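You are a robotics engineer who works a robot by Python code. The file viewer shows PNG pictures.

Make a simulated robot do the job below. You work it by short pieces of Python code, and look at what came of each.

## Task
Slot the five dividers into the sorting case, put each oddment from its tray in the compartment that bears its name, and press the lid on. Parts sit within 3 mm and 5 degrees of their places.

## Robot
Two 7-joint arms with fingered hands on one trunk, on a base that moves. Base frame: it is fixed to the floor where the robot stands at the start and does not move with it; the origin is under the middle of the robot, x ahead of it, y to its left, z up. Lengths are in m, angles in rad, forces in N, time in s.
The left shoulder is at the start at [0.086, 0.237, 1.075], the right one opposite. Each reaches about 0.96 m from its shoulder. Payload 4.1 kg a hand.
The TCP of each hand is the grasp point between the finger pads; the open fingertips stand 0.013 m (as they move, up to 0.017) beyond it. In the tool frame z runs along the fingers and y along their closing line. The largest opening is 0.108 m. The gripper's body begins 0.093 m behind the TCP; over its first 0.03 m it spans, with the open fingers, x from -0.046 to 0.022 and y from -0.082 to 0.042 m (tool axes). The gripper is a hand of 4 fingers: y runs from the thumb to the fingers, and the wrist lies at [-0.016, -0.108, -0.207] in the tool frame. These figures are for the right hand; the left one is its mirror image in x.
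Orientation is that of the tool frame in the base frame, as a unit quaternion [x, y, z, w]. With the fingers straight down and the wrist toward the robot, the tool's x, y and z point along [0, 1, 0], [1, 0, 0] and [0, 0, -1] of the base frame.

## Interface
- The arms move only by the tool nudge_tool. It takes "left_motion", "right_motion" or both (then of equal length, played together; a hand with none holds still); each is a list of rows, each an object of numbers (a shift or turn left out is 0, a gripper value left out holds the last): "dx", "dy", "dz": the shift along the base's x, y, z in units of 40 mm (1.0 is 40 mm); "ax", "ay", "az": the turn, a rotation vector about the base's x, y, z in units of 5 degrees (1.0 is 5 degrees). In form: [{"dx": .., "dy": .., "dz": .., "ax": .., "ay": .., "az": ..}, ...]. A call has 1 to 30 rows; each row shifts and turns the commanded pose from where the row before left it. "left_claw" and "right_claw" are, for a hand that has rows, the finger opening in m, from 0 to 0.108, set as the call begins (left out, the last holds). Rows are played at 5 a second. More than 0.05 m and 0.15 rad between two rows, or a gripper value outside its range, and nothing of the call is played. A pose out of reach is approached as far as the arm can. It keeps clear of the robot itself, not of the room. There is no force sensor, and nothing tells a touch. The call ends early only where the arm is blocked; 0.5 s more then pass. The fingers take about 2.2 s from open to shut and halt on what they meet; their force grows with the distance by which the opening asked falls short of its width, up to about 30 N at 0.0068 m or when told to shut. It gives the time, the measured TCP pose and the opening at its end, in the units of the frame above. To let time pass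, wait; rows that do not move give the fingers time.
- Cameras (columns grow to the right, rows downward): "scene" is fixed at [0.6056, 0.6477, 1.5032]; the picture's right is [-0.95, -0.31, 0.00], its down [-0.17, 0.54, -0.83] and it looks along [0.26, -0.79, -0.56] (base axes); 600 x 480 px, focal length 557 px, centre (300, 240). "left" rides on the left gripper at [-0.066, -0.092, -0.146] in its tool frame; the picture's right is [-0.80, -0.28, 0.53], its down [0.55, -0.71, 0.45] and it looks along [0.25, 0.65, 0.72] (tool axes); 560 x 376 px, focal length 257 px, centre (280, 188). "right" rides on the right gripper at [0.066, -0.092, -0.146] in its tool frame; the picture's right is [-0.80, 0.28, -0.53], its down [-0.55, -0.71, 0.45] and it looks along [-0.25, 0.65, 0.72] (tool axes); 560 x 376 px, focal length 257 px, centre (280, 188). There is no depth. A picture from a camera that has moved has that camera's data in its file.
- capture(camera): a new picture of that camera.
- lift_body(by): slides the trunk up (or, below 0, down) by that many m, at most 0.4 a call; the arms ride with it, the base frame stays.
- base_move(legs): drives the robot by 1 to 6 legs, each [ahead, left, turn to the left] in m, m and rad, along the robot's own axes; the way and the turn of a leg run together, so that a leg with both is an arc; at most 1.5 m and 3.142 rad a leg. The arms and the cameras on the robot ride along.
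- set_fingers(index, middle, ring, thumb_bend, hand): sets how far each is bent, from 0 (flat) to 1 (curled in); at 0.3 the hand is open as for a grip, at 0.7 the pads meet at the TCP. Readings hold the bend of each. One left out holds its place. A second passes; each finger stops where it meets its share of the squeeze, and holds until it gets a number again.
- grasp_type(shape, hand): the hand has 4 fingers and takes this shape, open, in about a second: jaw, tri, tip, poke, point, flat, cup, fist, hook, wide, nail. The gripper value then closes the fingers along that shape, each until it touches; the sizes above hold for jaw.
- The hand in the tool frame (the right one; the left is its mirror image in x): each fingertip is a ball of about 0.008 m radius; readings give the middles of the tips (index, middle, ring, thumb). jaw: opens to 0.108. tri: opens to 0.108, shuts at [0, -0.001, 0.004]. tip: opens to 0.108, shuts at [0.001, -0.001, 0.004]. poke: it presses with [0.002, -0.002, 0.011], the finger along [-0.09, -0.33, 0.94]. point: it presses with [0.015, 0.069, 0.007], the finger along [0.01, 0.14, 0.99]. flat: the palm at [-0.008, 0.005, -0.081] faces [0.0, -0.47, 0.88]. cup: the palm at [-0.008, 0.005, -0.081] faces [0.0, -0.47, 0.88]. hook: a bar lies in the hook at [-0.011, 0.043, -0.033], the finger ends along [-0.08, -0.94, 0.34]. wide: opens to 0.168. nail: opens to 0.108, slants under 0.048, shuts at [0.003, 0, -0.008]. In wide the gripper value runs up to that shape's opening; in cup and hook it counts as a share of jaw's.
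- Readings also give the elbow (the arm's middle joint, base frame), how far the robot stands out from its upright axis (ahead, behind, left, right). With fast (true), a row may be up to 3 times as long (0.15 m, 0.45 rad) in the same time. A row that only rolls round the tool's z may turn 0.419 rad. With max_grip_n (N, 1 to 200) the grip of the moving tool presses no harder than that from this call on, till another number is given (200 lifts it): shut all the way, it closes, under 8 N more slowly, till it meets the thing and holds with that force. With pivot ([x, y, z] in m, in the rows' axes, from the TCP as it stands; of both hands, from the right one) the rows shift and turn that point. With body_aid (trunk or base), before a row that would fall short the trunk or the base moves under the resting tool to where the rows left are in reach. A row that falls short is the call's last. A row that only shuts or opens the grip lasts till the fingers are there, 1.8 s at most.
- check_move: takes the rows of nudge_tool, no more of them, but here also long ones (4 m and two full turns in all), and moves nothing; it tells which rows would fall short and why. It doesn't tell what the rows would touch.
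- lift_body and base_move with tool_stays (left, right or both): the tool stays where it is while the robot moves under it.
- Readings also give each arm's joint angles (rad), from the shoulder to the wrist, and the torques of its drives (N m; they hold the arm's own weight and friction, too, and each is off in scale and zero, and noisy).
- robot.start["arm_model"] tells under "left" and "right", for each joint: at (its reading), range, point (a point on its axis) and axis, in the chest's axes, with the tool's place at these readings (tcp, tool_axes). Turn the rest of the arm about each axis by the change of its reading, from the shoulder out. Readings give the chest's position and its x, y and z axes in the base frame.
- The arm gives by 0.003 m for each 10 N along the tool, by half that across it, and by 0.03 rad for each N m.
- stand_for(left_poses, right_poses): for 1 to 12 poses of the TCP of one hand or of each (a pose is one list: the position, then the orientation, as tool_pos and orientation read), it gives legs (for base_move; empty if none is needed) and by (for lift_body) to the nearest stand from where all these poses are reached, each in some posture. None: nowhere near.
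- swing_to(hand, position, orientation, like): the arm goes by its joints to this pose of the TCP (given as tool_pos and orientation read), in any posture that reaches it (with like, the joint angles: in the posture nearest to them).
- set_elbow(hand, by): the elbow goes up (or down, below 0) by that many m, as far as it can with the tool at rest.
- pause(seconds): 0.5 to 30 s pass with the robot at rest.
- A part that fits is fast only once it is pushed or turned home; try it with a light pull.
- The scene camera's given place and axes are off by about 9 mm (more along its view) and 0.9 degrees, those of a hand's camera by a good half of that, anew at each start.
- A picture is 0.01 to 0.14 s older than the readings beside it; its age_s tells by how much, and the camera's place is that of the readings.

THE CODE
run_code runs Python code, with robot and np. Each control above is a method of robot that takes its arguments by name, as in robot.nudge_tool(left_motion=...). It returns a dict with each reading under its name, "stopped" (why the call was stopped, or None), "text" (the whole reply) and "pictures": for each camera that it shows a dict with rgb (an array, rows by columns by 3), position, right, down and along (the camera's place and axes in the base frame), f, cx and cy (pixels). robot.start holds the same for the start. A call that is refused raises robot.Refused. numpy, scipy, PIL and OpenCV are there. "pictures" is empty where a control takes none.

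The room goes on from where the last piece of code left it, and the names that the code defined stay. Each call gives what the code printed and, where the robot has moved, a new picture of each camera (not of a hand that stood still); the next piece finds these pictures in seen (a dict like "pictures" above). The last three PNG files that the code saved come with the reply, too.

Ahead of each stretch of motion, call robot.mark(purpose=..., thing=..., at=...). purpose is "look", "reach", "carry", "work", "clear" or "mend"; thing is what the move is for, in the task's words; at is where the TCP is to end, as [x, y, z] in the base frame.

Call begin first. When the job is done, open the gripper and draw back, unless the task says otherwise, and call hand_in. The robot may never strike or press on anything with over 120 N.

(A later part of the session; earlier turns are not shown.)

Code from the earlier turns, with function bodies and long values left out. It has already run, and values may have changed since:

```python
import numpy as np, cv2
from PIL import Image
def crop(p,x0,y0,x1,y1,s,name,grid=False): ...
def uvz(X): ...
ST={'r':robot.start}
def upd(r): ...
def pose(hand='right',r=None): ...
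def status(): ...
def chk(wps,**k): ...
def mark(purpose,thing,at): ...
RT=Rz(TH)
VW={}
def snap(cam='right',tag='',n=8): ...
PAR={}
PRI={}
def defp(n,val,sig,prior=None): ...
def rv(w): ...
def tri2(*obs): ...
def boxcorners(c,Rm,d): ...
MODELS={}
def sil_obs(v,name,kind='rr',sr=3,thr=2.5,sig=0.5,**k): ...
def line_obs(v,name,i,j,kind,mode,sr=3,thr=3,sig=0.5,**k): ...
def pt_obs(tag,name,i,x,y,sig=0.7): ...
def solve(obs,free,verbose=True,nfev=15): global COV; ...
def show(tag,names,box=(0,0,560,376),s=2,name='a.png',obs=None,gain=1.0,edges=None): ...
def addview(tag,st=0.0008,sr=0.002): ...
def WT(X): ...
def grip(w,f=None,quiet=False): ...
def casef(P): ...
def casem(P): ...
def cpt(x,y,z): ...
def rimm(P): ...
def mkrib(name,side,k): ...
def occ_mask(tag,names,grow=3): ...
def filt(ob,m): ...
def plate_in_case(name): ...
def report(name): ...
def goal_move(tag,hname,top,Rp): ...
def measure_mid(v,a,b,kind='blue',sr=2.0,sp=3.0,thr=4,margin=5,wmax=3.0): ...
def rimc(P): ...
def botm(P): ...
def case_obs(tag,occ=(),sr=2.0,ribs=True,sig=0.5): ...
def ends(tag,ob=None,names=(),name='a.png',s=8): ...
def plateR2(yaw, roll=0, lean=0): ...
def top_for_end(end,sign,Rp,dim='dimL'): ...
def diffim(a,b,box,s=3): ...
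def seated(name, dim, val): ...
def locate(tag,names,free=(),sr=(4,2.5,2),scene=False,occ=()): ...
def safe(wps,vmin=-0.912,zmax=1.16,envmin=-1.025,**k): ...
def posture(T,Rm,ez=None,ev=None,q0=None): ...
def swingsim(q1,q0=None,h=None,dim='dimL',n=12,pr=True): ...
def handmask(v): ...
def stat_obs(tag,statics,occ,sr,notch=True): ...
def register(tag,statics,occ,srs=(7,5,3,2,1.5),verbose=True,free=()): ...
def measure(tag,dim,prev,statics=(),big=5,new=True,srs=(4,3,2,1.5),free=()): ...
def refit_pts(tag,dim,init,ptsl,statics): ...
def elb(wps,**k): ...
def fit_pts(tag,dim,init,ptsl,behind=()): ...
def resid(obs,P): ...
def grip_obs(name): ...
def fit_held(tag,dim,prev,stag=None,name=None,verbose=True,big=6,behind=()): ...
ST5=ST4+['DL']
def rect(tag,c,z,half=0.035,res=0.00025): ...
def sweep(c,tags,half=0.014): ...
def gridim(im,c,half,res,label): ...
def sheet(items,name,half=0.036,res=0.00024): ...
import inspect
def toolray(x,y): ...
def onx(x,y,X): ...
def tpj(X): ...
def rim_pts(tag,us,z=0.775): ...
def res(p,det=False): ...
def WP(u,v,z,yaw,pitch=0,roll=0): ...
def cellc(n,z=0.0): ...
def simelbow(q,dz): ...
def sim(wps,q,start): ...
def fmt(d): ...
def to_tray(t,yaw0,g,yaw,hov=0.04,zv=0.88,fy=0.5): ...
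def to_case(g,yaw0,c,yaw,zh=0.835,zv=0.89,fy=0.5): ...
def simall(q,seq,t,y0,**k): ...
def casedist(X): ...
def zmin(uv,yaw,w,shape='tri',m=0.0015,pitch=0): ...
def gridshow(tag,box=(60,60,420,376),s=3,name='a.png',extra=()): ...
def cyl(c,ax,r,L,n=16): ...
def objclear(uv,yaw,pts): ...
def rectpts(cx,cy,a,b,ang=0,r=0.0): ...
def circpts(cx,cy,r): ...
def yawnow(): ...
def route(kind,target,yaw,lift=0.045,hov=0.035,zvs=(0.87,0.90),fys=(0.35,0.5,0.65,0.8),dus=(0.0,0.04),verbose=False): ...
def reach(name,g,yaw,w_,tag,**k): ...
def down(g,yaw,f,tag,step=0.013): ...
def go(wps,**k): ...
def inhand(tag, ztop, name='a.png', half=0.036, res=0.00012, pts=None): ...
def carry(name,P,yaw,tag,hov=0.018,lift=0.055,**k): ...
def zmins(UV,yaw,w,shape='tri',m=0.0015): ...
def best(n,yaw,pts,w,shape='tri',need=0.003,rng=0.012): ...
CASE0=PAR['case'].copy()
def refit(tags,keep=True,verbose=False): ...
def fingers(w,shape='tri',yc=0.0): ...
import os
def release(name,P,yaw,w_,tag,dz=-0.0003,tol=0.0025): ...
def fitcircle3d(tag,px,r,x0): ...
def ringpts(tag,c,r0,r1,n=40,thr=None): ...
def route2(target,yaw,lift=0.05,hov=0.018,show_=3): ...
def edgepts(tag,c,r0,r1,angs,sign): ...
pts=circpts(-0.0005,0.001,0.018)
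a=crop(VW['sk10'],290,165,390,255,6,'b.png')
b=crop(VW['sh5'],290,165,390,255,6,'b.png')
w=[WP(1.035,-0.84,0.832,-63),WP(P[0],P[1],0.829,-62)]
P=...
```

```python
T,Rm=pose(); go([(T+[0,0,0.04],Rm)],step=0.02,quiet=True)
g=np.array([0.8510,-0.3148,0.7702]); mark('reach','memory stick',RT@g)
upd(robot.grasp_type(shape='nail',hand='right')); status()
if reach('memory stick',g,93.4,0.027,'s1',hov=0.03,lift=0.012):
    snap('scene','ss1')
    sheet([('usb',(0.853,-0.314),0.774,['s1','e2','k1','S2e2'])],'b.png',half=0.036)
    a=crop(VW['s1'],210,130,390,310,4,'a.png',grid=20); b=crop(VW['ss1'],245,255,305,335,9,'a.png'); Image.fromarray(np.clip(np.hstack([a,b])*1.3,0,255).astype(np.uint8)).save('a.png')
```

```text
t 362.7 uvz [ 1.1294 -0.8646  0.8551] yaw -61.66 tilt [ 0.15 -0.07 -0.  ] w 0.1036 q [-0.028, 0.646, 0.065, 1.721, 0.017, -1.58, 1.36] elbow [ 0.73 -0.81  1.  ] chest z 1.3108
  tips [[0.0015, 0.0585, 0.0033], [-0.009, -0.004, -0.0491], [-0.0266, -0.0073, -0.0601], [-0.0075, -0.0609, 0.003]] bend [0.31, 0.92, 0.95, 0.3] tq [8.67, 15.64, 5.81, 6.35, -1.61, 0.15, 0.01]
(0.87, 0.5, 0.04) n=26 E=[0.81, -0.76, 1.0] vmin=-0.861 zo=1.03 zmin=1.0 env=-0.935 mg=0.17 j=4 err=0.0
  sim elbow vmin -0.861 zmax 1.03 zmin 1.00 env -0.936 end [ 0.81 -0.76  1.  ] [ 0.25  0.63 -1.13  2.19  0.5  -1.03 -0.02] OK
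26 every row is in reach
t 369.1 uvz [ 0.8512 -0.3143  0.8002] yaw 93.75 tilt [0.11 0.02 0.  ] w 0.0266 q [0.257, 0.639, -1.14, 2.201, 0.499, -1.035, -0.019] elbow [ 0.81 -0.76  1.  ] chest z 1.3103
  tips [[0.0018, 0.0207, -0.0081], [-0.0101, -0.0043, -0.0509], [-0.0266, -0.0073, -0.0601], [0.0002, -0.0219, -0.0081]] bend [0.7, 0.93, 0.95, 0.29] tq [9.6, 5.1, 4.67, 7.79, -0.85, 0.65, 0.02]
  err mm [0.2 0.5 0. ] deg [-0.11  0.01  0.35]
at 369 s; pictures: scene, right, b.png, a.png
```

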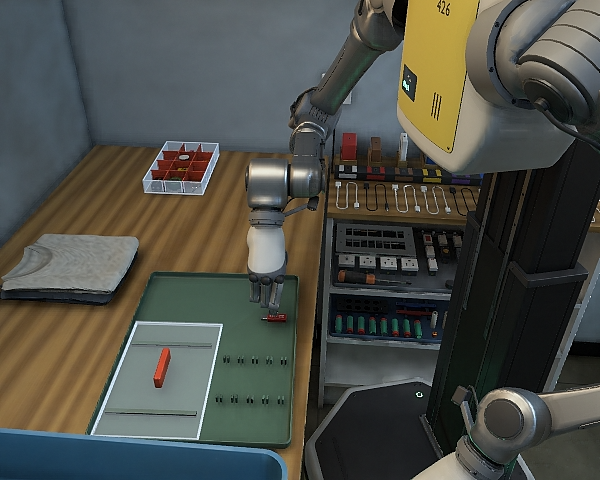

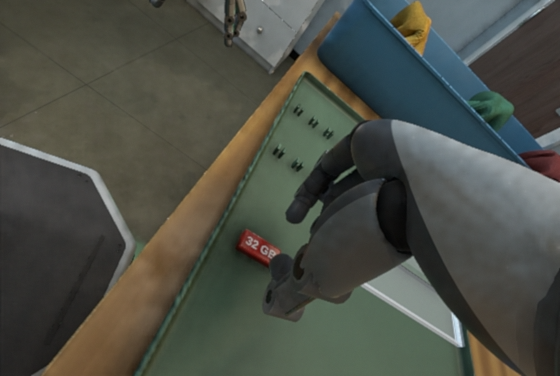

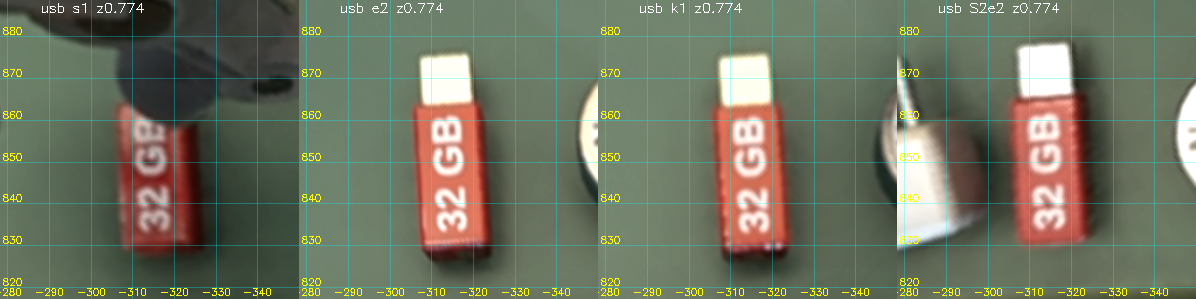

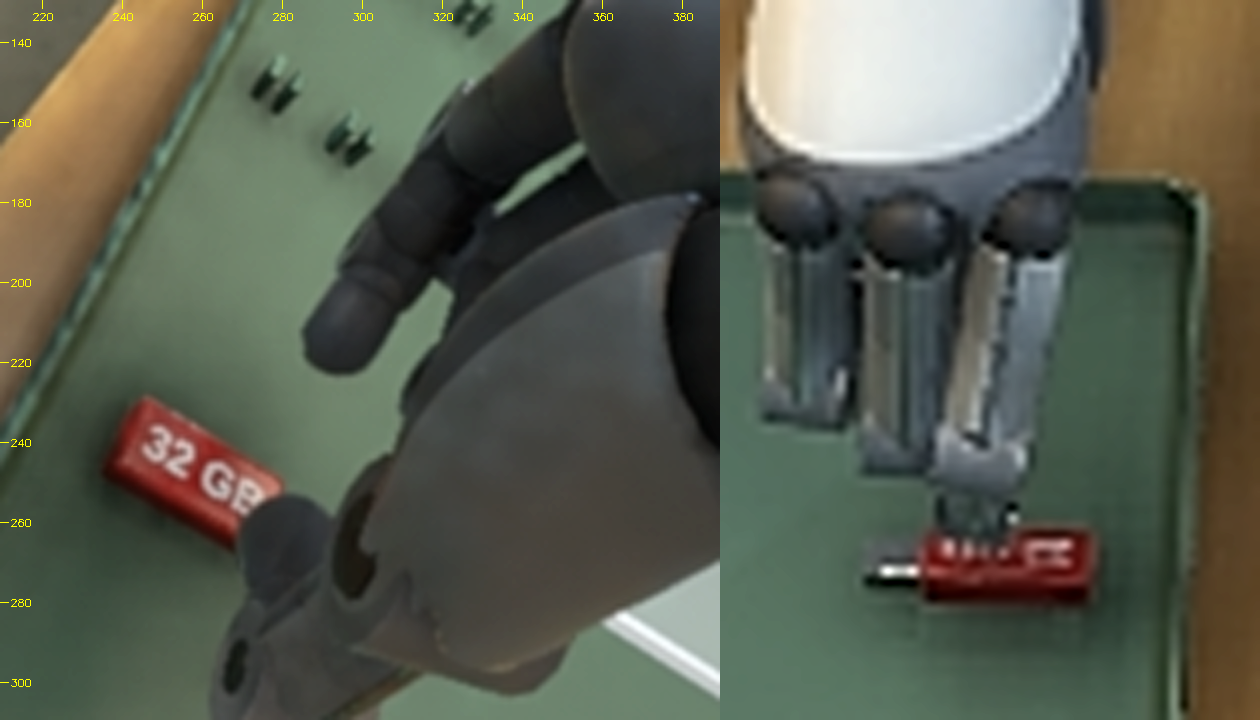

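```python
g=np.array([0.8513,-0.3146,0.7680])
go([WP(*g,93.4)],step=0.009); snap('right','s2'); snap('scene','ss2')
a=crop(VW['s2'],210,150,390,330,4,'a.png',grid=20); b=crop(VW['ss2'],245,270,305,350,9,'a.png'); Image.fromarray(np.clip(np.hstack([a,b])*1.3,0,255).astype(np.uint8)).save('a.png')
```

```text
t 370.6 uvz [ 0.8521 -0.3136  0.7681] yaw 93.75 tilt [0.11 0.02 0.  ] w 0.0266 q [0.237, 0.621, -1.155, 2.112, 0.489, -0.96, -0.059] elbow [ 0.8  -0.75  1.  ] chest z 1.3103
  tips [[0.0018, 0.0207, -0.0081], [-0.0101, -0.0043, -0.0509], [-0.0266, -0.0073, -0.0601], [0.0002, -0.0219, -0.0081]] bend [0.7, 0.93, 0.95, 0.29] tq [8.36, 4.91, 4.36, 7.67, -1.02, 0.74, 0.0]
  err mm [0.8 1.  0.1] deg [-0.11  0.01  0.35]
at 371 s; pictures: scene, right, a.png
```

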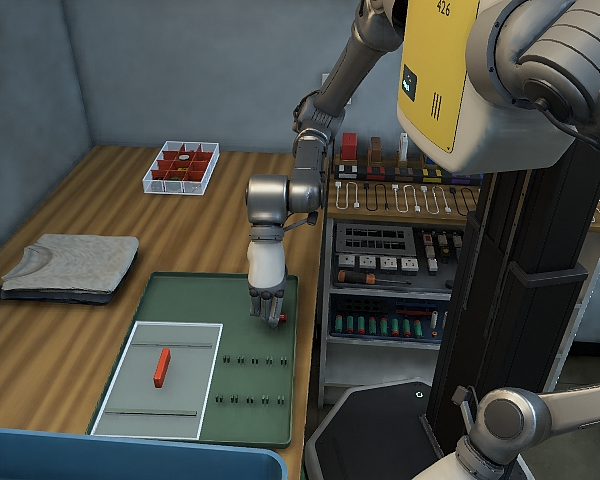

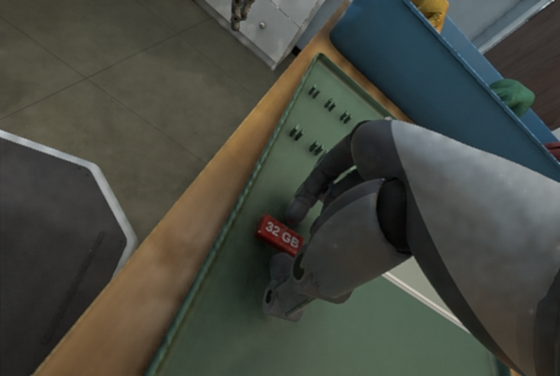

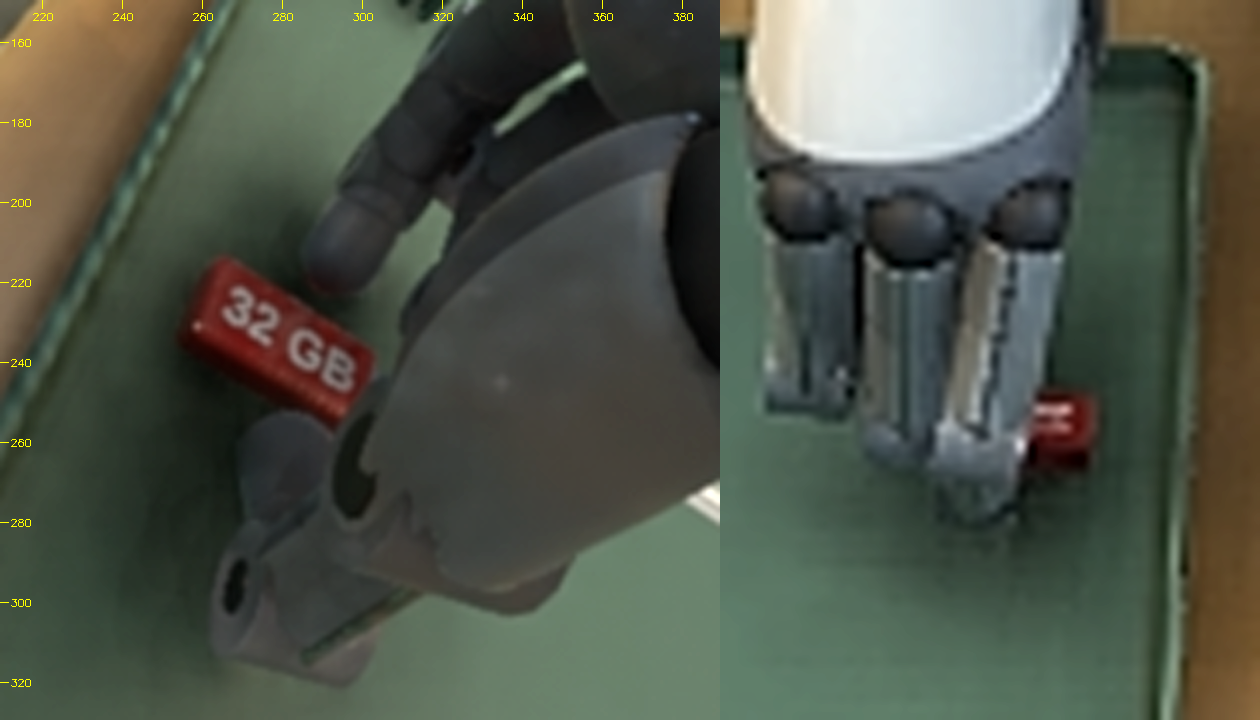

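```python
go([WP(0.8511,-0.3148,0.7650,93.4)],step=0.003)
```

```text
t 371.4 uvz [ 0.8513 -0.315   0.7646] yaw 93.30 tilt [0.1  0.13 0.  ] w 0.0266 q [0.229, 0.616, -1.155, 2.107, 0.476, -0.958, -0.056] elbow [ 0.8  -0.76  0.99] chest z 1.3103
  tips [[0.0018, 0.0207, -0.0081], [-0.0101, -0.0043, -0.0509], [-0.0266, -0.0073, -0.0601], [0.0002, -0.0219, -0.0081]] bend [0.7, 0.93, 0.95, 0.29] tq [9.04, 4.52, 4.7, 7.17, -0.82, 0.51, 0.05]
  err mm [ 0.2 -0.2 -0.4] deg [-0.1   0.12 -0.1 ]
at 371 s; pictures: scene
```

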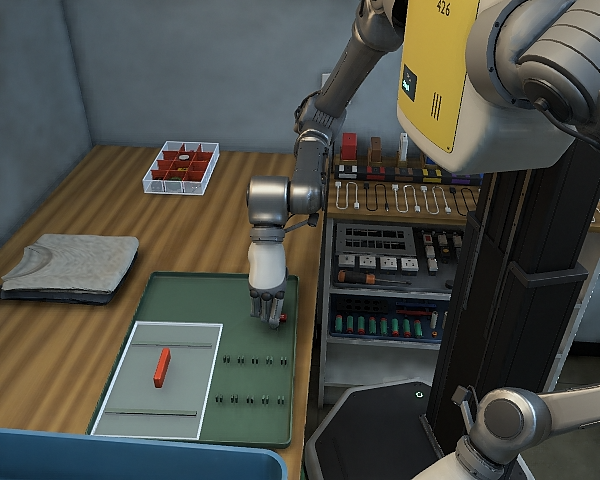

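```python
go([WP(0.8511,-0.3148,0.7633,93.4)],step=0.003)
grip(0,5); snap('right','s3')
mark('carry','memory stick',RT@cellc('usb',0.805))
T,Rm=pose(); go([(T+[0,0,0.02],Rm)],step=0.008); snap('right','s4')
Image.fromarray(np.hstack([inhand('s3',-0.0095,None),inhand('s4',-0.0095,None)])).save('a.png')
```

```text
t 372.0 uvz [ 0.8515 -0.315   0.7645] yaw 93.30 tilt [-0.02  0.11 -0.  ] w 0.0263 q [0.229, 0.618, -1.155, 2.105, 0.48, -0.955, -0.056] elbow [ 0.8  -0.76  0.99] chest z 1.3103
  tips [[0.0018, 0.0207, -0.0081], [-0.0101, -0.0043, -0.0509], [-0.0266, -0.0073, -0.0601], [0.0002, -0.0219, -0.0081]] bend [0.7, 0.93, 0.95, 0.29] tq [7.5, 5.64, 3.98, 6.41, -0.99, 0.36, -0.05]
  err mm [ 0.4 -0.2  1.2] deg [ 0.01  0.11 -0.1 ]
t 372.7 uvz [ 0.8509 -0.3147  0.7645] yaw 93.18 tilt [-0.02  0.11 -0.  ] w 0.0138 q [0.229, 0.616, -1.155, 2.105, 0.476, -0.953, -0.056] elbow [ 0.8  -0.75  1.  ] chest z 1.3103
  tips [[0.0018, 0.0162, -0.0079], [-0.0101, -0.0043, -0.0509], [-0.0266, -0.0073, -0.0601], [0.0015, -0.0148, -0.0079]] bend [0.71, 0.93, 0.95, 0.29] tq [7.16, 5.63, 3.02, 5.33, -0.65, -0.34, -0.01]
t 374.2 uvz [ 0.8508 -0.3146  0.7843] yaw 93.29 tilt [-0.36  0.06 -0.  ] w 0.0133 q [0.237, 0.632, -1.145, 2.159, 0.485, -0.99, -0.035] elbow [ 0.8  -0.76  1.  ] chest z 1.3103
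  tips [[0.0014, 0.0146, -0.0078], [-0.0089, -0.0034, -0.061], [-0.0265, -0.0054, -0.0694], [0.0003, -0.0146, -0.009]] bend [0.72, 1.0, 1.0, 0.29] tq [9.72, 4.9, 4.37, 7.27, -0.89, 0.67, -0.04]
  err mm [-0.2  0.1 -0.2] deg [ 0.34 -0.03  0.11]
at 374 s; pictures: scene, right, a.png
```

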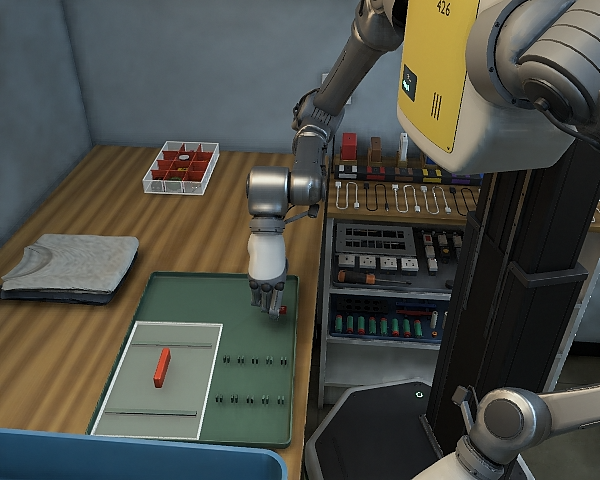

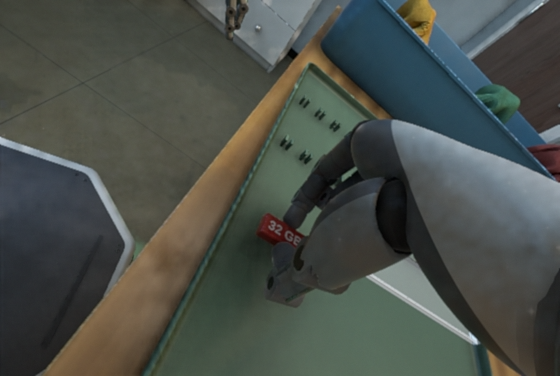

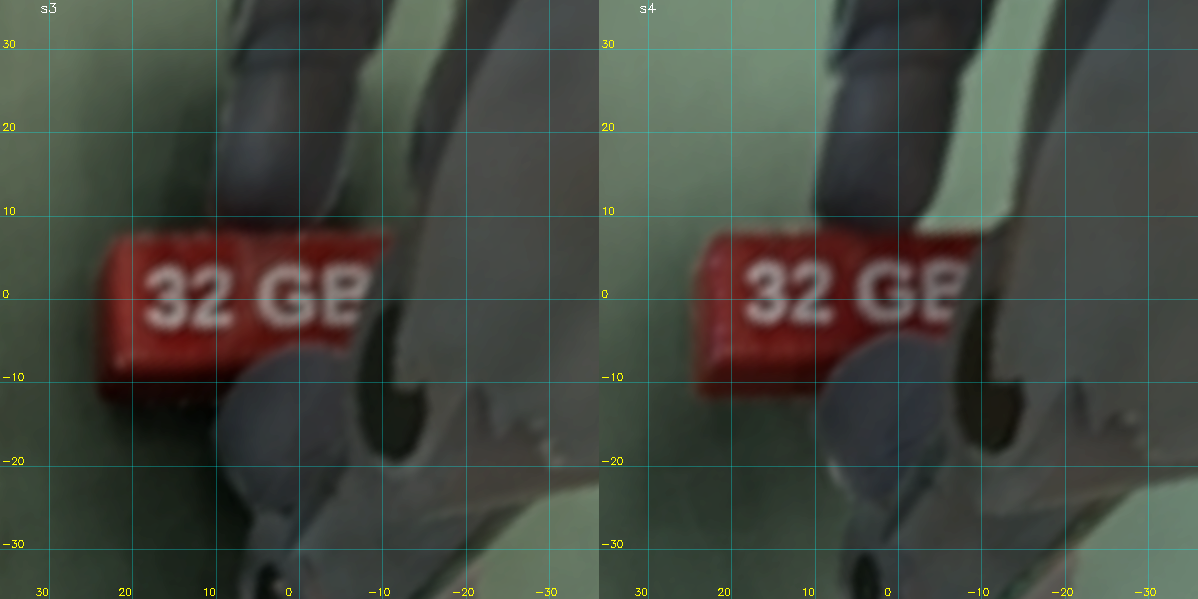

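```python
pts=np.r_[rectpts(0.0045,0,0.035,0.017),rectpts(-0.019,0,0.012,0.012)]
print((onx(267,288,0.011)*1000).round(0))
for yw in (2,-8,-15): P=best('usb',yw,pts,0.022,shape='tip',need=0.006)
t=uvz(pose()[0])
for ye in (2,-10):
  for ym in (60,45,30):
    w=[WP(t[0]+0.01,t[1]-0.01,0.802,92),WP(1.03,-0.54,0.803,ym)]; q,d=sim(w,None,pose())
    w2=[WP(1.14,-0.70,0.826,(ym+ye)/2-8),WP(P[0],P[1],0.822,ye)]; q2,d2=sim(w2,q,w[-1]); print(ye,ym,fmt(d),'|',fmt(d2))
```

```text
[ 11. -44. -23.]
usb yaw 2 max clear 5.0 -> clear 4.9 z 0.8126 at [ 1.2294 -0.8605]
usb yaw -8 max clear 4.1 -> clear 3.9 z 0.8123 at [ 1.2297 -0.8606]
usb yaw -15 max clear 3.7 -> clear 3.5 z 0.8121 at [ 1.2299 -0.8606]
2 60 n=10 E=[0.78, -0.89, 1.1] vmin=-0.891 zo=1.1 zmin=1.0 env=-0.963 mg=0.3 j=4 err=0.0 | n=12 E=[0.79, -0.9, 1.12] vmin=-0.908 zo=1.12 zmin=1.11 env=-0.983 mg=0.45 j=4 err=0.0
2 45 n=10 E=[0.73, -0.87, 1.06] vmin=-0.872 zo=1.06 zmin=1.0 env=-0.946 mg=0.3 j=4 err=0.0 | n=12 E=[0.79, -0.89, 1.12] vmin=-0.897 zo=1.12 zmin=1.06 env=-0.972 mg=0.43 j=4 err=0.0
2 30 n=12 E=[0.7, -0.84, 1.02] vmin=-0.842 zo=0 zmin=1.0 env=-0.917 mg=0.3 j=4 err=0.0 | n=12 E=[0.79, -0.89, 1.11] vmin=-0.888 zo=1.11 zmin=1.02 env=-0.963 mg=0.42 j=4 err=0.0
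-10 60 n=10 E=[0.78, -0.89, 1.1] vmin=-0.891 zo=1.1 zmin=1.0 env=-0.963 mg=0.3 j=4 err=0.0 | n=13 E=[0.79, -0.88, 1.09] vmin=-0.902 zo=1.1 zmin=1.09 env=-0.977 mg=0.45 j=4 err=0.0
-10 45 n=10 E=[0.73, -0.87, 1.06] vmin=-0.872 zo=1.06 zmin=1.0 env=-0.946 mg=0.3 j=4 err=0.0 | n=12 E=[0.78, -0.87, 1.08] vmin=-0.882 zo=1.08 zmin=1.06 env=-0.956 mg=0.43 j=4 err=0.0
-10 30 n=12 E=[0.7, -0.84, 1.02] vmin=-0.842 zo=0 zmin=1.0 env=-0.917 mg=0.3 j=4 err=0.0 | n=12 E=[0.78, -0.87, 1.08] vmin=-0.869 zo=1.08 zmin=1.02 env=-0.943 mg=0.42 j=4 err=0.0
at 374 s; pictures: none, as the robot has not moved
```

```python
P=best('usb',2,pts,0.022,shape='tip',need=0.006); P[2]=0.8035
w=[WP(t[0]+0.01,t[1]-0.01,0.802,92),WP(1.03,-0.54,0.803,40)]
w2=[WP(1.14,-0.70,0.826,14),WP(P[0],P[1],0.822,2)]
if safe(w) and chk(w):
    go(w,blend=0.02); snap('right','s5')
    tp=np.array(ST['r']['right_fingertips']); gap=tp[0,1]-tp[3,1]; print('gap',gap)
    if gap>0.0275 and safe(w2) and chk(w2):
        go(w2,step=0.035); snap('right','s6'); refit(['s6']); gridshow('s6',name='b.png')
        Image.fromarray(np.hstack([inhand('s5',-0.0095,None,pts=pts),inhand('s6',-0.0095,None,pts=pts)])).save('a.png')
    else: inhand('s5',-0.0095,pts=pts)
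```

```text
usb yaw 2 max clear 5.0 -> clear 4.9 z 0.8126 at [ 1.2294 -0.8605]
  sim elbow vmin -0.863 zmax 1.05 zmin 1.00 env -0.938 end [ 0.72 -0.86  1.05] [-0.08  0.85 -0.58  2.1   0.37 -0.89  0.44] OK
11 every row is in reach
t 376.9 uvz [ 1.0302 -0.5409  0.802 ] yaw 40.14 tilt [ 0.04 -0.25 -0.  ] w 0.0136 q [-0.089, 0.853, -0.576, 2.107, 0.36, -0.89, 0.443] elbow [ 0.72 -0.86  1.04] chest z 1.3104
  tips [[0.0014, 0.0146, -0.0078], [-0.0088, -0.0027, -0.0622], [-0.0267, -0.0049, -0.0685], [0.0003, -0.0146, -0.009]] bend [0.72, 1.0, 1.0, 0.29] tq [5.81, 10.94, 6.46, 6.3, -1.14, 0.56, 0.1]
  err mm [ 0.2 -0.9 -1. ] deg [-0.22 -0.13  0.14]
gap 0.0292
  sim elbow vmin -0.895 zmax 1.11 zmin 1.05 env -0.970 end [ 0.79 -0.89  1.11] [ 0.08  1.04 -0.29  1.39  0.81 -0.7   0.42] OK
12 every row is in reach
t 380.8 uvz [ 1.2292 -0.8604  0.8213] yaw 1.87 tilt [-0.18  0.14 -0.  ] w 0.0137 q [0.065, 1.03, -0.265, 1.41, 0.792, -0.709, 0.428] elbow [ 0.79 -0.89  1.11] chest z 1.3099
  tips [[0.0029, 0.0149, -0.0079], [-0.0088, -0.0027, -0.0622], [-0.0267, -0.0049, -0.0685], [0.0003, -0.0146, -0.009]] bend [0.72, 1.0, 1.0, 0.29] tq [10.37, 21.31, 9.09, 3.67, -1.07, 0.55, 0.05]
  err mm [-0.2  0.1 -0.7] deg [ 0.15 -0.18 -0.13]
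['s6'] case shift mm [-0.5 -0.6  0.1] deg 0.08
at 381 s; pictures: scene, right, b.png, a.png
```

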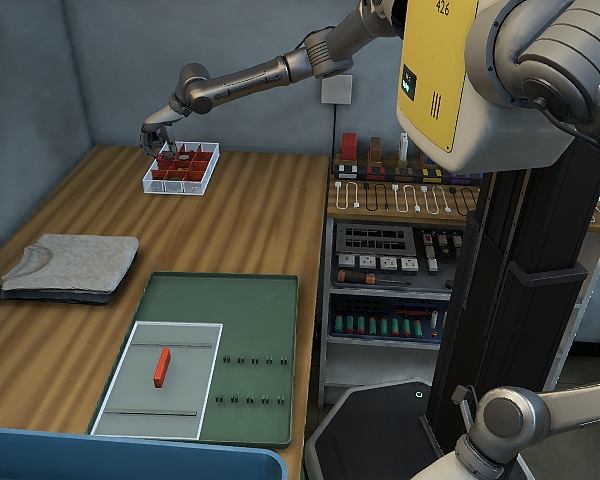

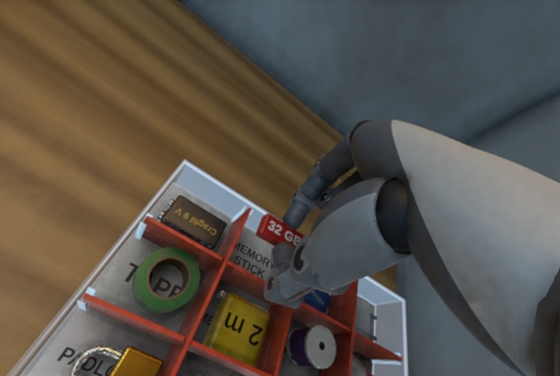

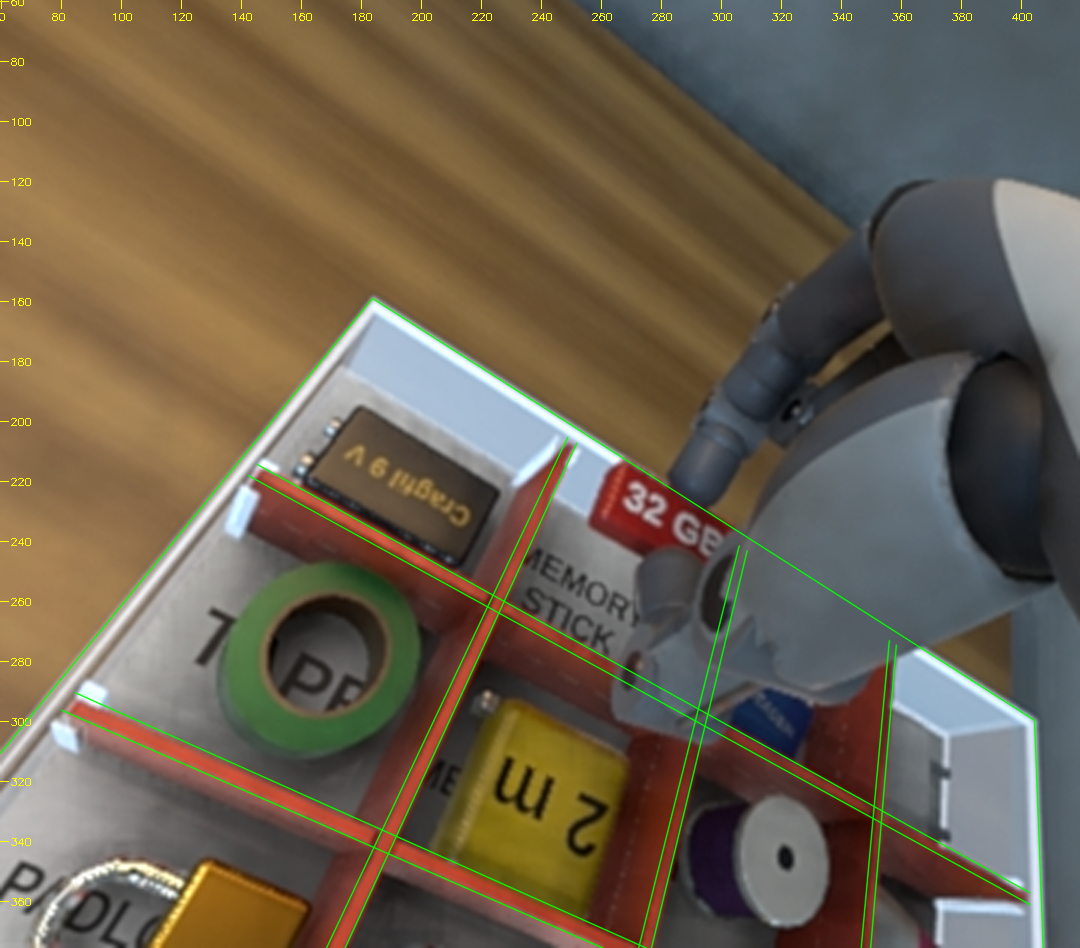

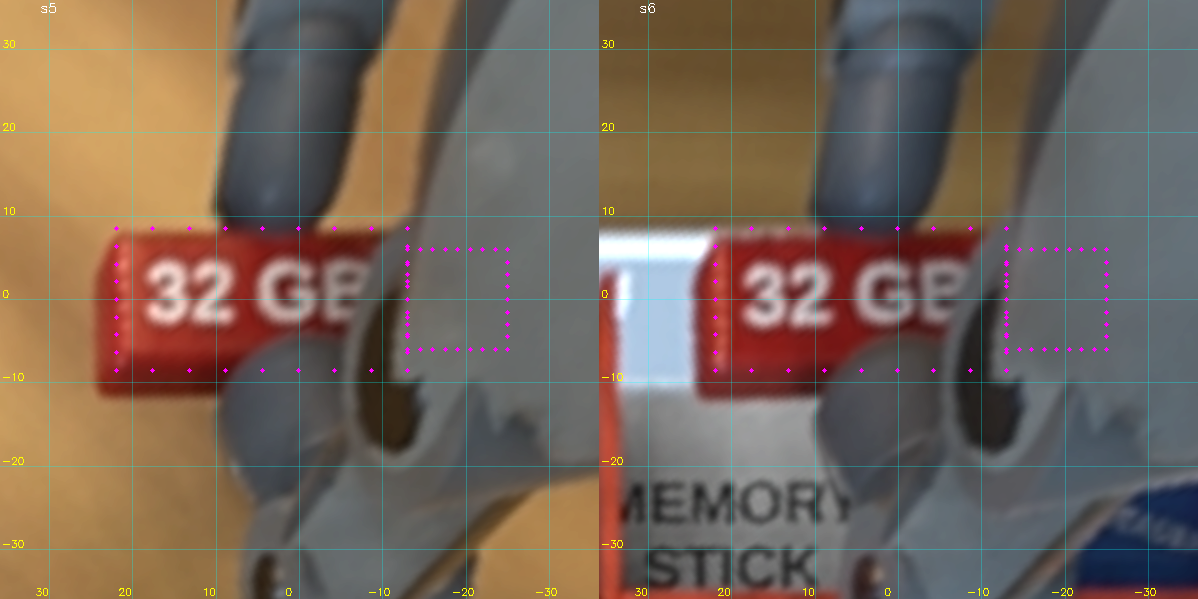

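```python
P=best('usb',2,pts,0.022,shape='tip',need=0.006); P[2]=0.8012
release('memory stick',P,2,0.024,'s7',dz=0,tol=0.003)
```

```text
usb yaw 2 max clear 5.0 -> clear 5.0 z 0.8129 at [ 1.2302 -0.861 ]
t 382.3 uvz [ 1.23   -0.8603  0.7998] yaw 1.87 tilt [-0.18  0.14 -0.  ] w 0.0137 q [0.08, 0.997, -0.283, 1.356, 0.785, -0.675, 0.403] elbow [ 0.79 -0.89  1.1 ] chest z 1.3099
  tips [[0.0029, 0.0149, -0.0079], [-0.0088, -0.0027, -0.0622], [-0.0267, -0.0049, -0.0685], [0.0003, -0.0146, -0.009]] bend [0.72, 1.0, 1.0, 0.29] tq [11.0, 20.89, 8.65, 3.51, -1.19, 0.57, 0.07]
  err mm [-0.1  0.7 -1.4] deg [ 0.15 -0.18 -0.13]
t 383.8 uvz [ 1.2305 -0.8607  0.8005] yaw 1.87 tilt [-0.18  0.14 -0.  ] w 0.0237 q [0.079, 0.998, -0.283, 1.356, 0.787, -0.674, 0.403] elbow [ 0.79 -0.89  1.1 ] chest z 1.3099
  tips [[0.0016, 0.0202, -0.0069], [-0.009, -0.0058, -0.052], [-0.0276, -0.0068, -0.0606], [0.0001, -0.02, -0.0089]] bend [0.7, 0.94, 0.96, 0.29] tq [10.98, 20.64, 8.54, 3.41, -1.16, 0.66, 0.05]
at 384 s; pictures: scene, right, a.png
```

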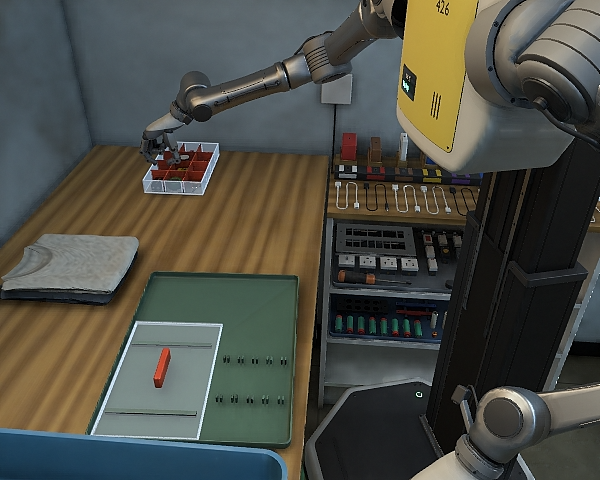

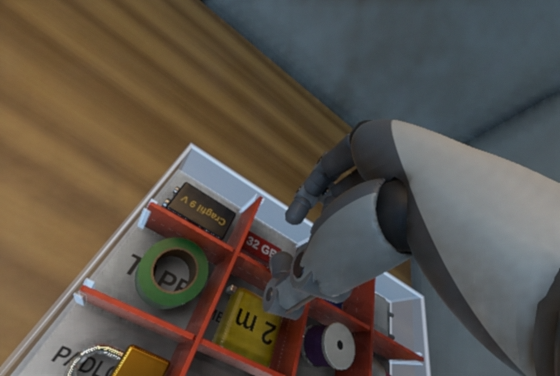

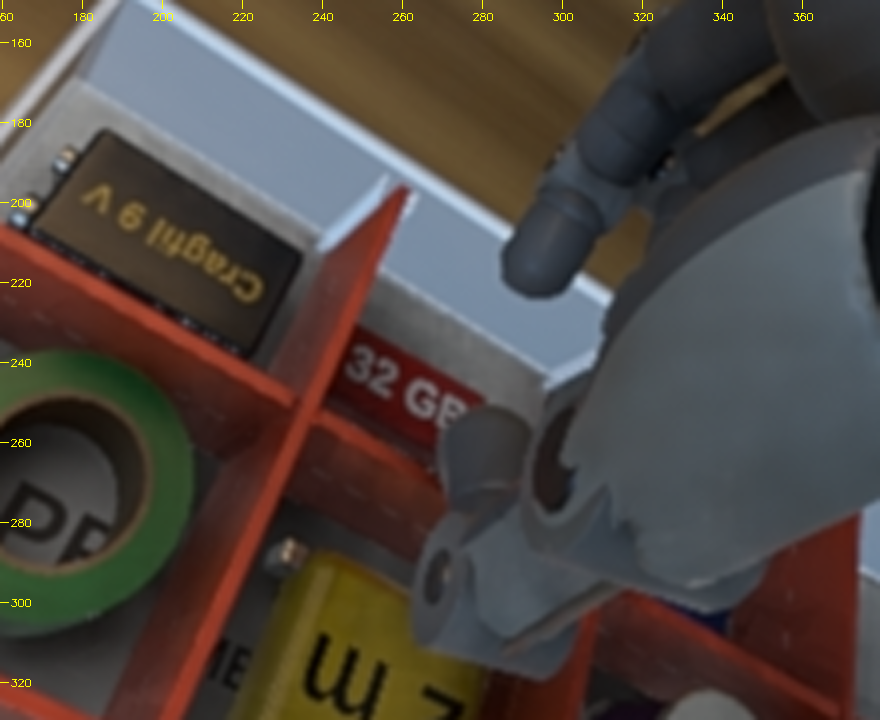

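```python
ims=[np.clip(crop(VW[t_],0,0,560,376,1.1,'t.png')*1.3,0,255).astype(np.uint8) for t_ in ('t1','t2','d1','d2','p1','u1')]
Image.fromarray(np.vstack([np.hstack(ims[i:i+2]) for i in (0,2,4)])).save('a.png'); os.remove('t.png')
a=crop(VW['t2'],80,230,180,310,7,'b.png',grid=10); b=crop(VW['d2'],80,70,180,150,7,'b.png',grid=10); Image.fromarray(np.hstack([a,b])).save('b.png')
print(PAR['lid'],PAR['dimLid']); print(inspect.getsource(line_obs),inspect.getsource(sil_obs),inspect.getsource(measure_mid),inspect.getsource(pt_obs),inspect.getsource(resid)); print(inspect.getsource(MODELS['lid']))
```

```text
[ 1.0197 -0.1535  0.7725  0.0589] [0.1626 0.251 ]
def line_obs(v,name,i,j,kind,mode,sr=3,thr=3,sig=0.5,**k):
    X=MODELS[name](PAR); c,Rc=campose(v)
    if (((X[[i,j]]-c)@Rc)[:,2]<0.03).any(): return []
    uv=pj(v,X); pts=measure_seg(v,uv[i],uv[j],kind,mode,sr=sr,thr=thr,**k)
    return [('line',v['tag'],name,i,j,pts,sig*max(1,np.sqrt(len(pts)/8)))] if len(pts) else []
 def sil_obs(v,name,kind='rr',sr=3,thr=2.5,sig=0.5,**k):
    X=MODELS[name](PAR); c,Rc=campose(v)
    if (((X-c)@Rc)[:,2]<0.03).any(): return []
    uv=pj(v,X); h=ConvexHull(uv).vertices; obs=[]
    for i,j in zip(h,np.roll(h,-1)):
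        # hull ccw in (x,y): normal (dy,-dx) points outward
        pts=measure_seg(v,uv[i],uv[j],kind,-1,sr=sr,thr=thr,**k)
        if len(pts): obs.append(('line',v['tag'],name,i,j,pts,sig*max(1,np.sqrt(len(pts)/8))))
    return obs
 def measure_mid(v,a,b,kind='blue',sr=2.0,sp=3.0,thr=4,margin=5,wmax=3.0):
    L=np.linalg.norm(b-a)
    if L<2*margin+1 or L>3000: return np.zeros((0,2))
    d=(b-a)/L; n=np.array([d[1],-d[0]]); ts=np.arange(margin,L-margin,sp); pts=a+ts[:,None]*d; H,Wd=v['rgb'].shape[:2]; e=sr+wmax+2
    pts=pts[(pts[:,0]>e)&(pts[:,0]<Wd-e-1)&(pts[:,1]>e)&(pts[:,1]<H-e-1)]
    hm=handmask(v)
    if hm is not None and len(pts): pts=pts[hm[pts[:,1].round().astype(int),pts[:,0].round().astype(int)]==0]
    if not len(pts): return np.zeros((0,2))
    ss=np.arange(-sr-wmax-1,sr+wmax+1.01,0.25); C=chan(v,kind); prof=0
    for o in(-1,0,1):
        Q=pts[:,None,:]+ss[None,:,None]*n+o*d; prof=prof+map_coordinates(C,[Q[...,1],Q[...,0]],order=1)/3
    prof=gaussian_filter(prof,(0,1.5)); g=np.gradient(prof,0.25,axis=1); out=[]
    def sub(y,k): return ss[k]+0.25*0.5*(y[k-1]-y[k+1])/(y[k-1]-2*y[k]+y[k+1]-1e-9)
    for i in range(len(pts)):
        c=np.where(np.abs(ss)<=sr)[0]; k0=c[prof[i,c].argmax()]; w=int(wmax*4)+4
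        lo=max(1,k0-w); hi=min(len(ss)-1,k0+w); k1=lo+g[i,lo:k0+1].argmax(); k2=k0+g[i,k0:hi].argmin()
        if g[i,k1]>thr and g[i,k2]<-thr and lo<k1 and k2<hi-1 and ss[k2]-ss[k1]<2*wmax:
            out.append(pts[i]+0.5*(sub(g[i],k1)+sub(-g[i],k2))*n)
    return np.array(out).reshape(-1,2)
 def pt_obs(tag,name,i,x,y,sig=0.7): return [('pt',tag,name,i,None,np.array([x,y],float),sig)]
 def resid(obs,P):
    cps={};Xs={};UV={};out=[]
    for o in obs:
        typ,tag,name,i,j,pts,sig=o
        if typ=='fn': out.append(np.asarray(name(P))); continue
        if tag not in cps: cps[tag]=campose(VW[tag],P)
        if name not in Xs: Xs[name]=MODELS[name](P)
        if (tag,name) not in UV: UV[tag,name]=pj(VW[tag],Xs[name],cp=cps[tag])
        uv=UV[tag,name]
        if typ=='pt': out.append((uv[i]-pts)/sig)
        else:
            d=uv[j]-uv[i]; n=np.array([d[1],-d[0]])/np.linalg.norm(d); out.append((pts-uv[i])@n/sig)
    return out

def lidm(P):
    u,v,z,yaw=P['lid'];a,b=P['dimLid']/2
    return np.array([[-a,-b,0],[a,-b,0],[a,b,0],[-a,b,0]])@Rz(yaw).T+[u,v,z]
at 384 s; pictures: a.png, b.png
```

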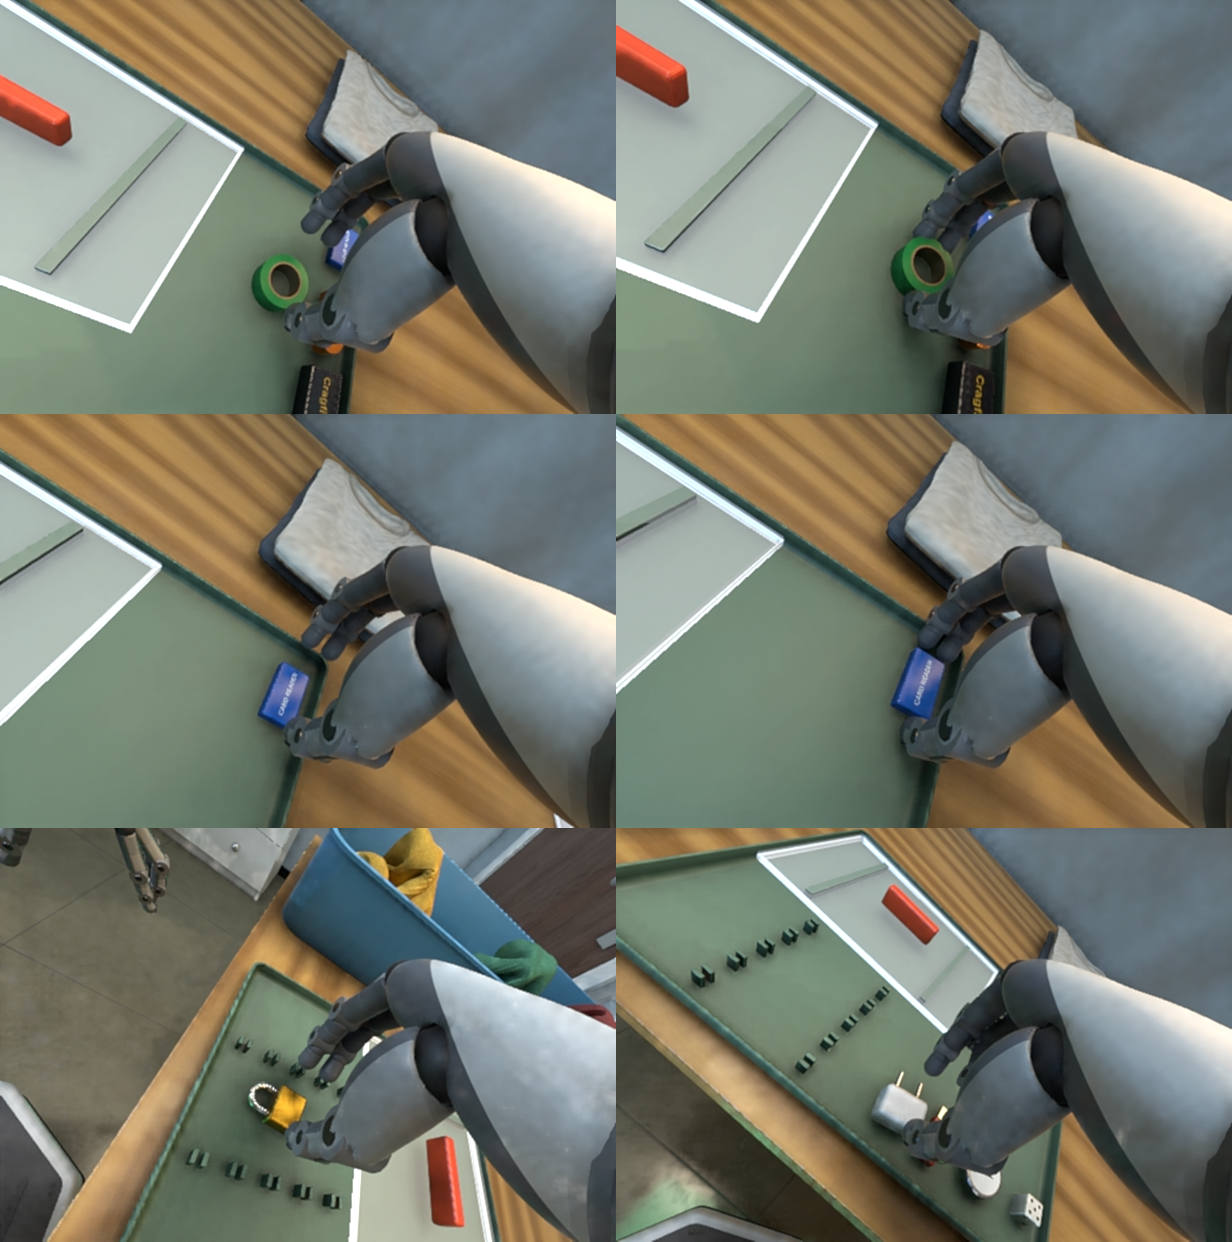

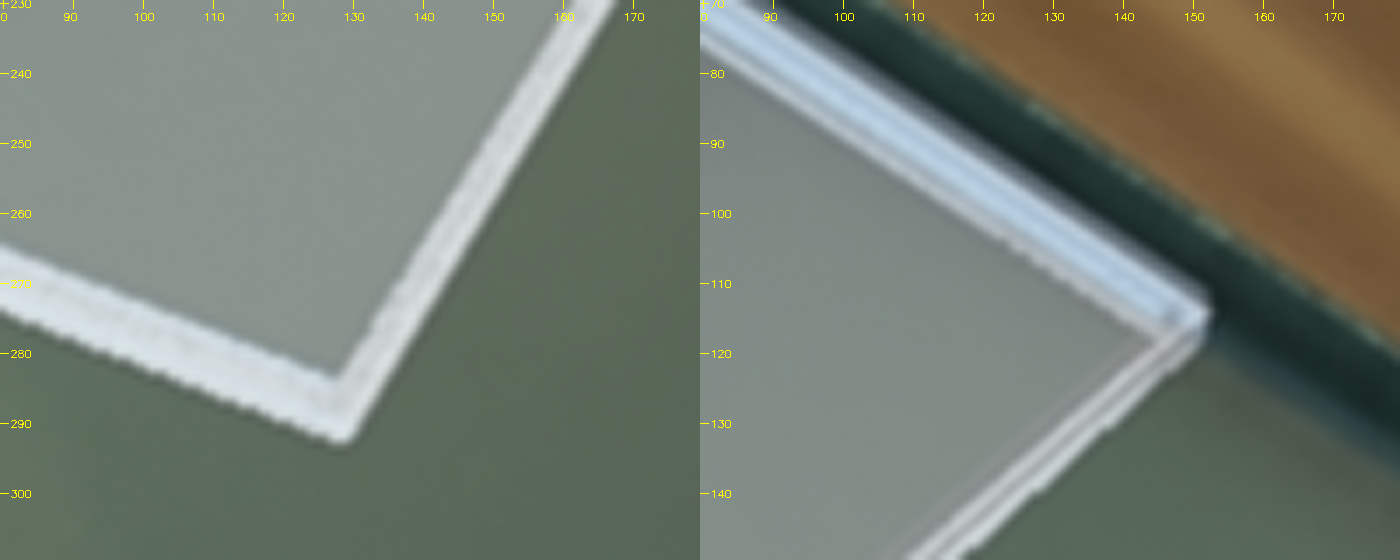

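```python
defp('LD',[1.0197,-0.1535,0.7745,0,0,0.0589],[0.005,0.005,0.004,0.0005,0.0005,0.03])   # top centre, rotvec
defp('LDd',[0.1626,0.252,0.007],[0.005,0.005,0.004])
defp('HD',[0.0,0.0,0.012,0.062,0.021],[0.003,0.003,0.004,0.006,0.005])
def lidframe(P): p=P['LD']; return p[:3],rv(p[3:])
def lidbox(P,fr=None):
    c,Rm=fr or lidframe(P); d=P['LDd']; return boxcorners(c-Rm[:,2]*d[2]/2,Rm,d)
def handlebox(P,fr=None):
    c,Rm=fr or lidframe(P); h=P['HD']; return boxcorners(c+Rm@np.array([h[0],h[1],h[4]/2]),Rm,h[2:5])
MODELS['lidbox']=lidbox; MODELS['handle']=handlebox
LV=['t1','t2','c1','c2','d1','d2','d4','b1','b2','b3','w1','w2','u1','u2','u3','e1','e2','k1','k2','h1','h2','m1','p1','p2','s1']
for t_ in LV: addview(t_,0.0005,0.0015)
for sr in (6,4,2.5,1.8):
    ob=[]
    for t_ in LV:
        ob+=sil_obs(VW[t_],'lidbox',kind='blue',thr=6,sr=sr,margin=4)+sil_obs(VW[t_],'handle',kind='red',thr=5,sr=sr+1,margin=4)
    solve(ob,['LD','LDd','HD']+['v_'+t_ for t_ in LV],verbose=['LD','LDd','HD'] if sr<2 else False,nfev=3)
a=show('t1',['lidbox','handle'],(0,0,300,320),2,'a.png',ob); b=show('b1',['lidbox','handle'],(150,10,370,210),3,'b.png',ob); c=show('u1',['lidbox','handle'],(120,0,370,200),3,'c.png',ob)
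```

```text
n 2864 median|r| px 0.13 frac>1px 0.03
  LD [1017.6 -154.9  775.3   -0.2    0.3   61.6] +- [0.2 0.2 0.2 0.5 0.5 0.8]
  LDd [157.6 249.4   9.1] +- [0.3 0.4 0.2]
  HD [ 2.9  1.9  9.7 68.3 22.4] +- [0.1 0.2 0.1 0.2 0.1]
at 384 s; pictures: a.png, b.png, c.png
```

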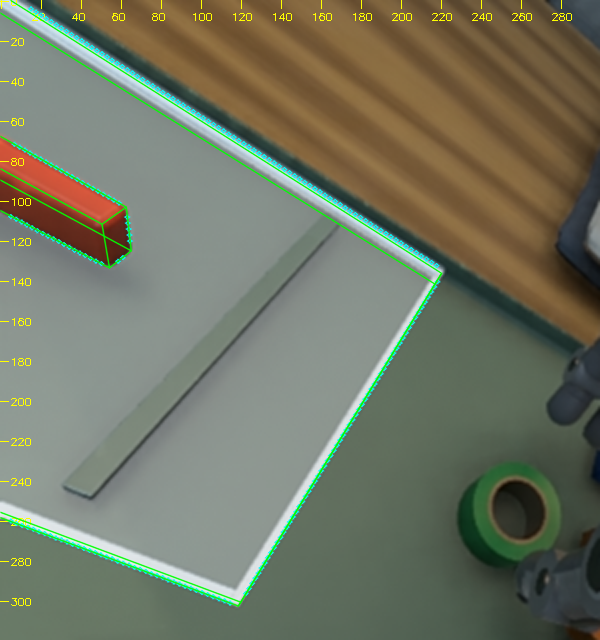

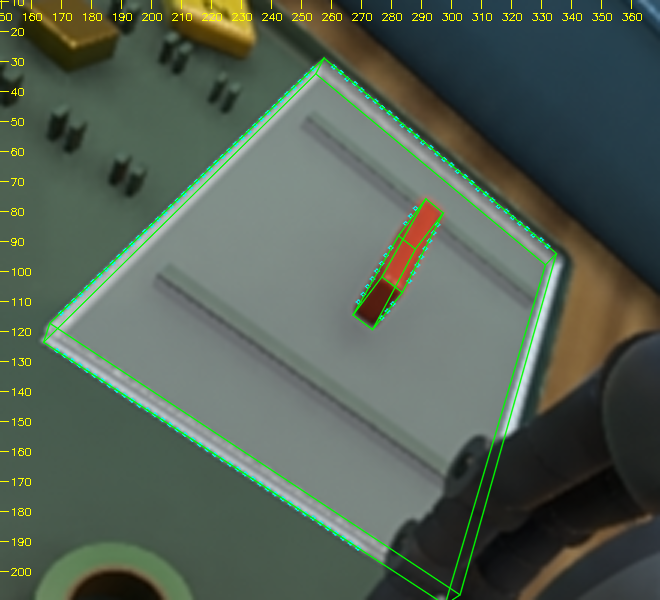

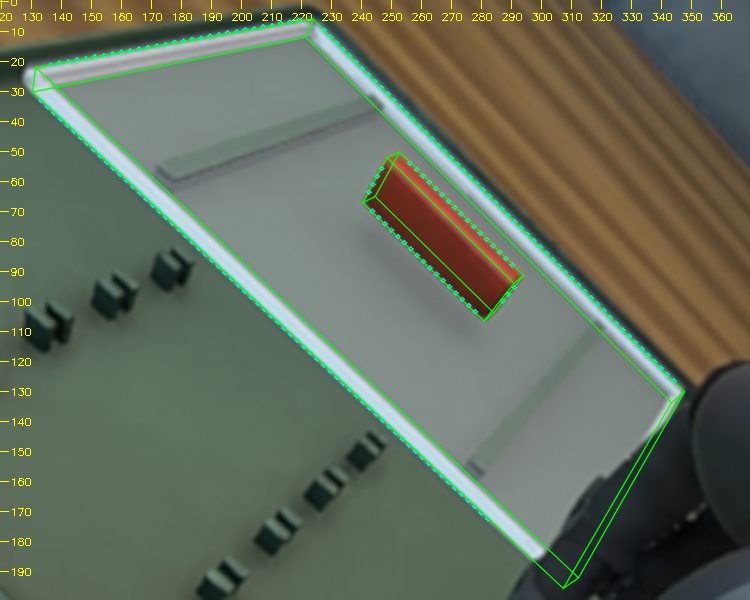

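```python
snapP={k:v.copy() for k,v in PAR.items()}
TV=['k11','k12','e3','e4','s6','s7','k10']
for t_ in TV: addview(t_,0.0006,0.0015)
for n in ST5: PRI[n]=(PAR[n].copy(),np.array([0.002,0.002,0.003,0.02,0.02,0.02]))
PRI['case']=(PAR['case'].copy(),np.array([0.003,0.003,0.0003,0.02]))
for sr in (3,2,1.5):
    ob=[]
    for t_ in TV: ob+=case_obs(t_,ST5,sr=sr,ribs=True)+stat_obs(t_,ST5,[],sr,notch=False)
    solve(ob,['case']+ST5+['v_'+t_ for t_ in TV],verbose=['case']+ST5 if sr==1.5 else False,nfev=3)
for n in ST5: PAR[n]=snapP[n]
print('case shift',((PAR['case']-CASE0)*1000).round(1))
print('spool top',tri2(('e3',160.3,231.2),('s6',321.6,345.6)))
gridshow('k12',box=(0,60,400,376),s=3,name='a.png');
```

```text
n 3380 median|r| px 0.17 frac>1px 0.04
  case [1181.2 -894.   763.9   33.7] +- [0.2 0.2 0.2 0.7]
  DB [25.4  0.2 -1.8 -6.4  5.3 -4.4] +- [0.2 2.  0.4 1.6 3.3 3.4]
  DF [-25.3  -0.2  -1.6   1.6 -11.9   0. ] +- [0.1 2.  0.4 1.  2.4 4.1]
  DR [   -0.    -60.1    -1.3 -1571.3    -3.5    -1.8] +- [2.  0.3 0.3 3.7 4.5 5.3]
  DM [    0.     -0.4    -1.5 -1570.6    -2.8     3. ] +- [2.  0.1 0.2 1.6 3.  4.1]
  DL [    0.     59.5    -1.2 -1573.4    -3.2    -2.6] +- [2.  0.2 0.5 3.7 3.9 9.2]
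case shift [-1.  -0.4  0.1  0.6]
spool top (array([ 1.1885, -0.9302,  0.7945]), [[-0.1, -0.1], [-0.0, 0.2]])
at 384 s; pictures: a.png
```

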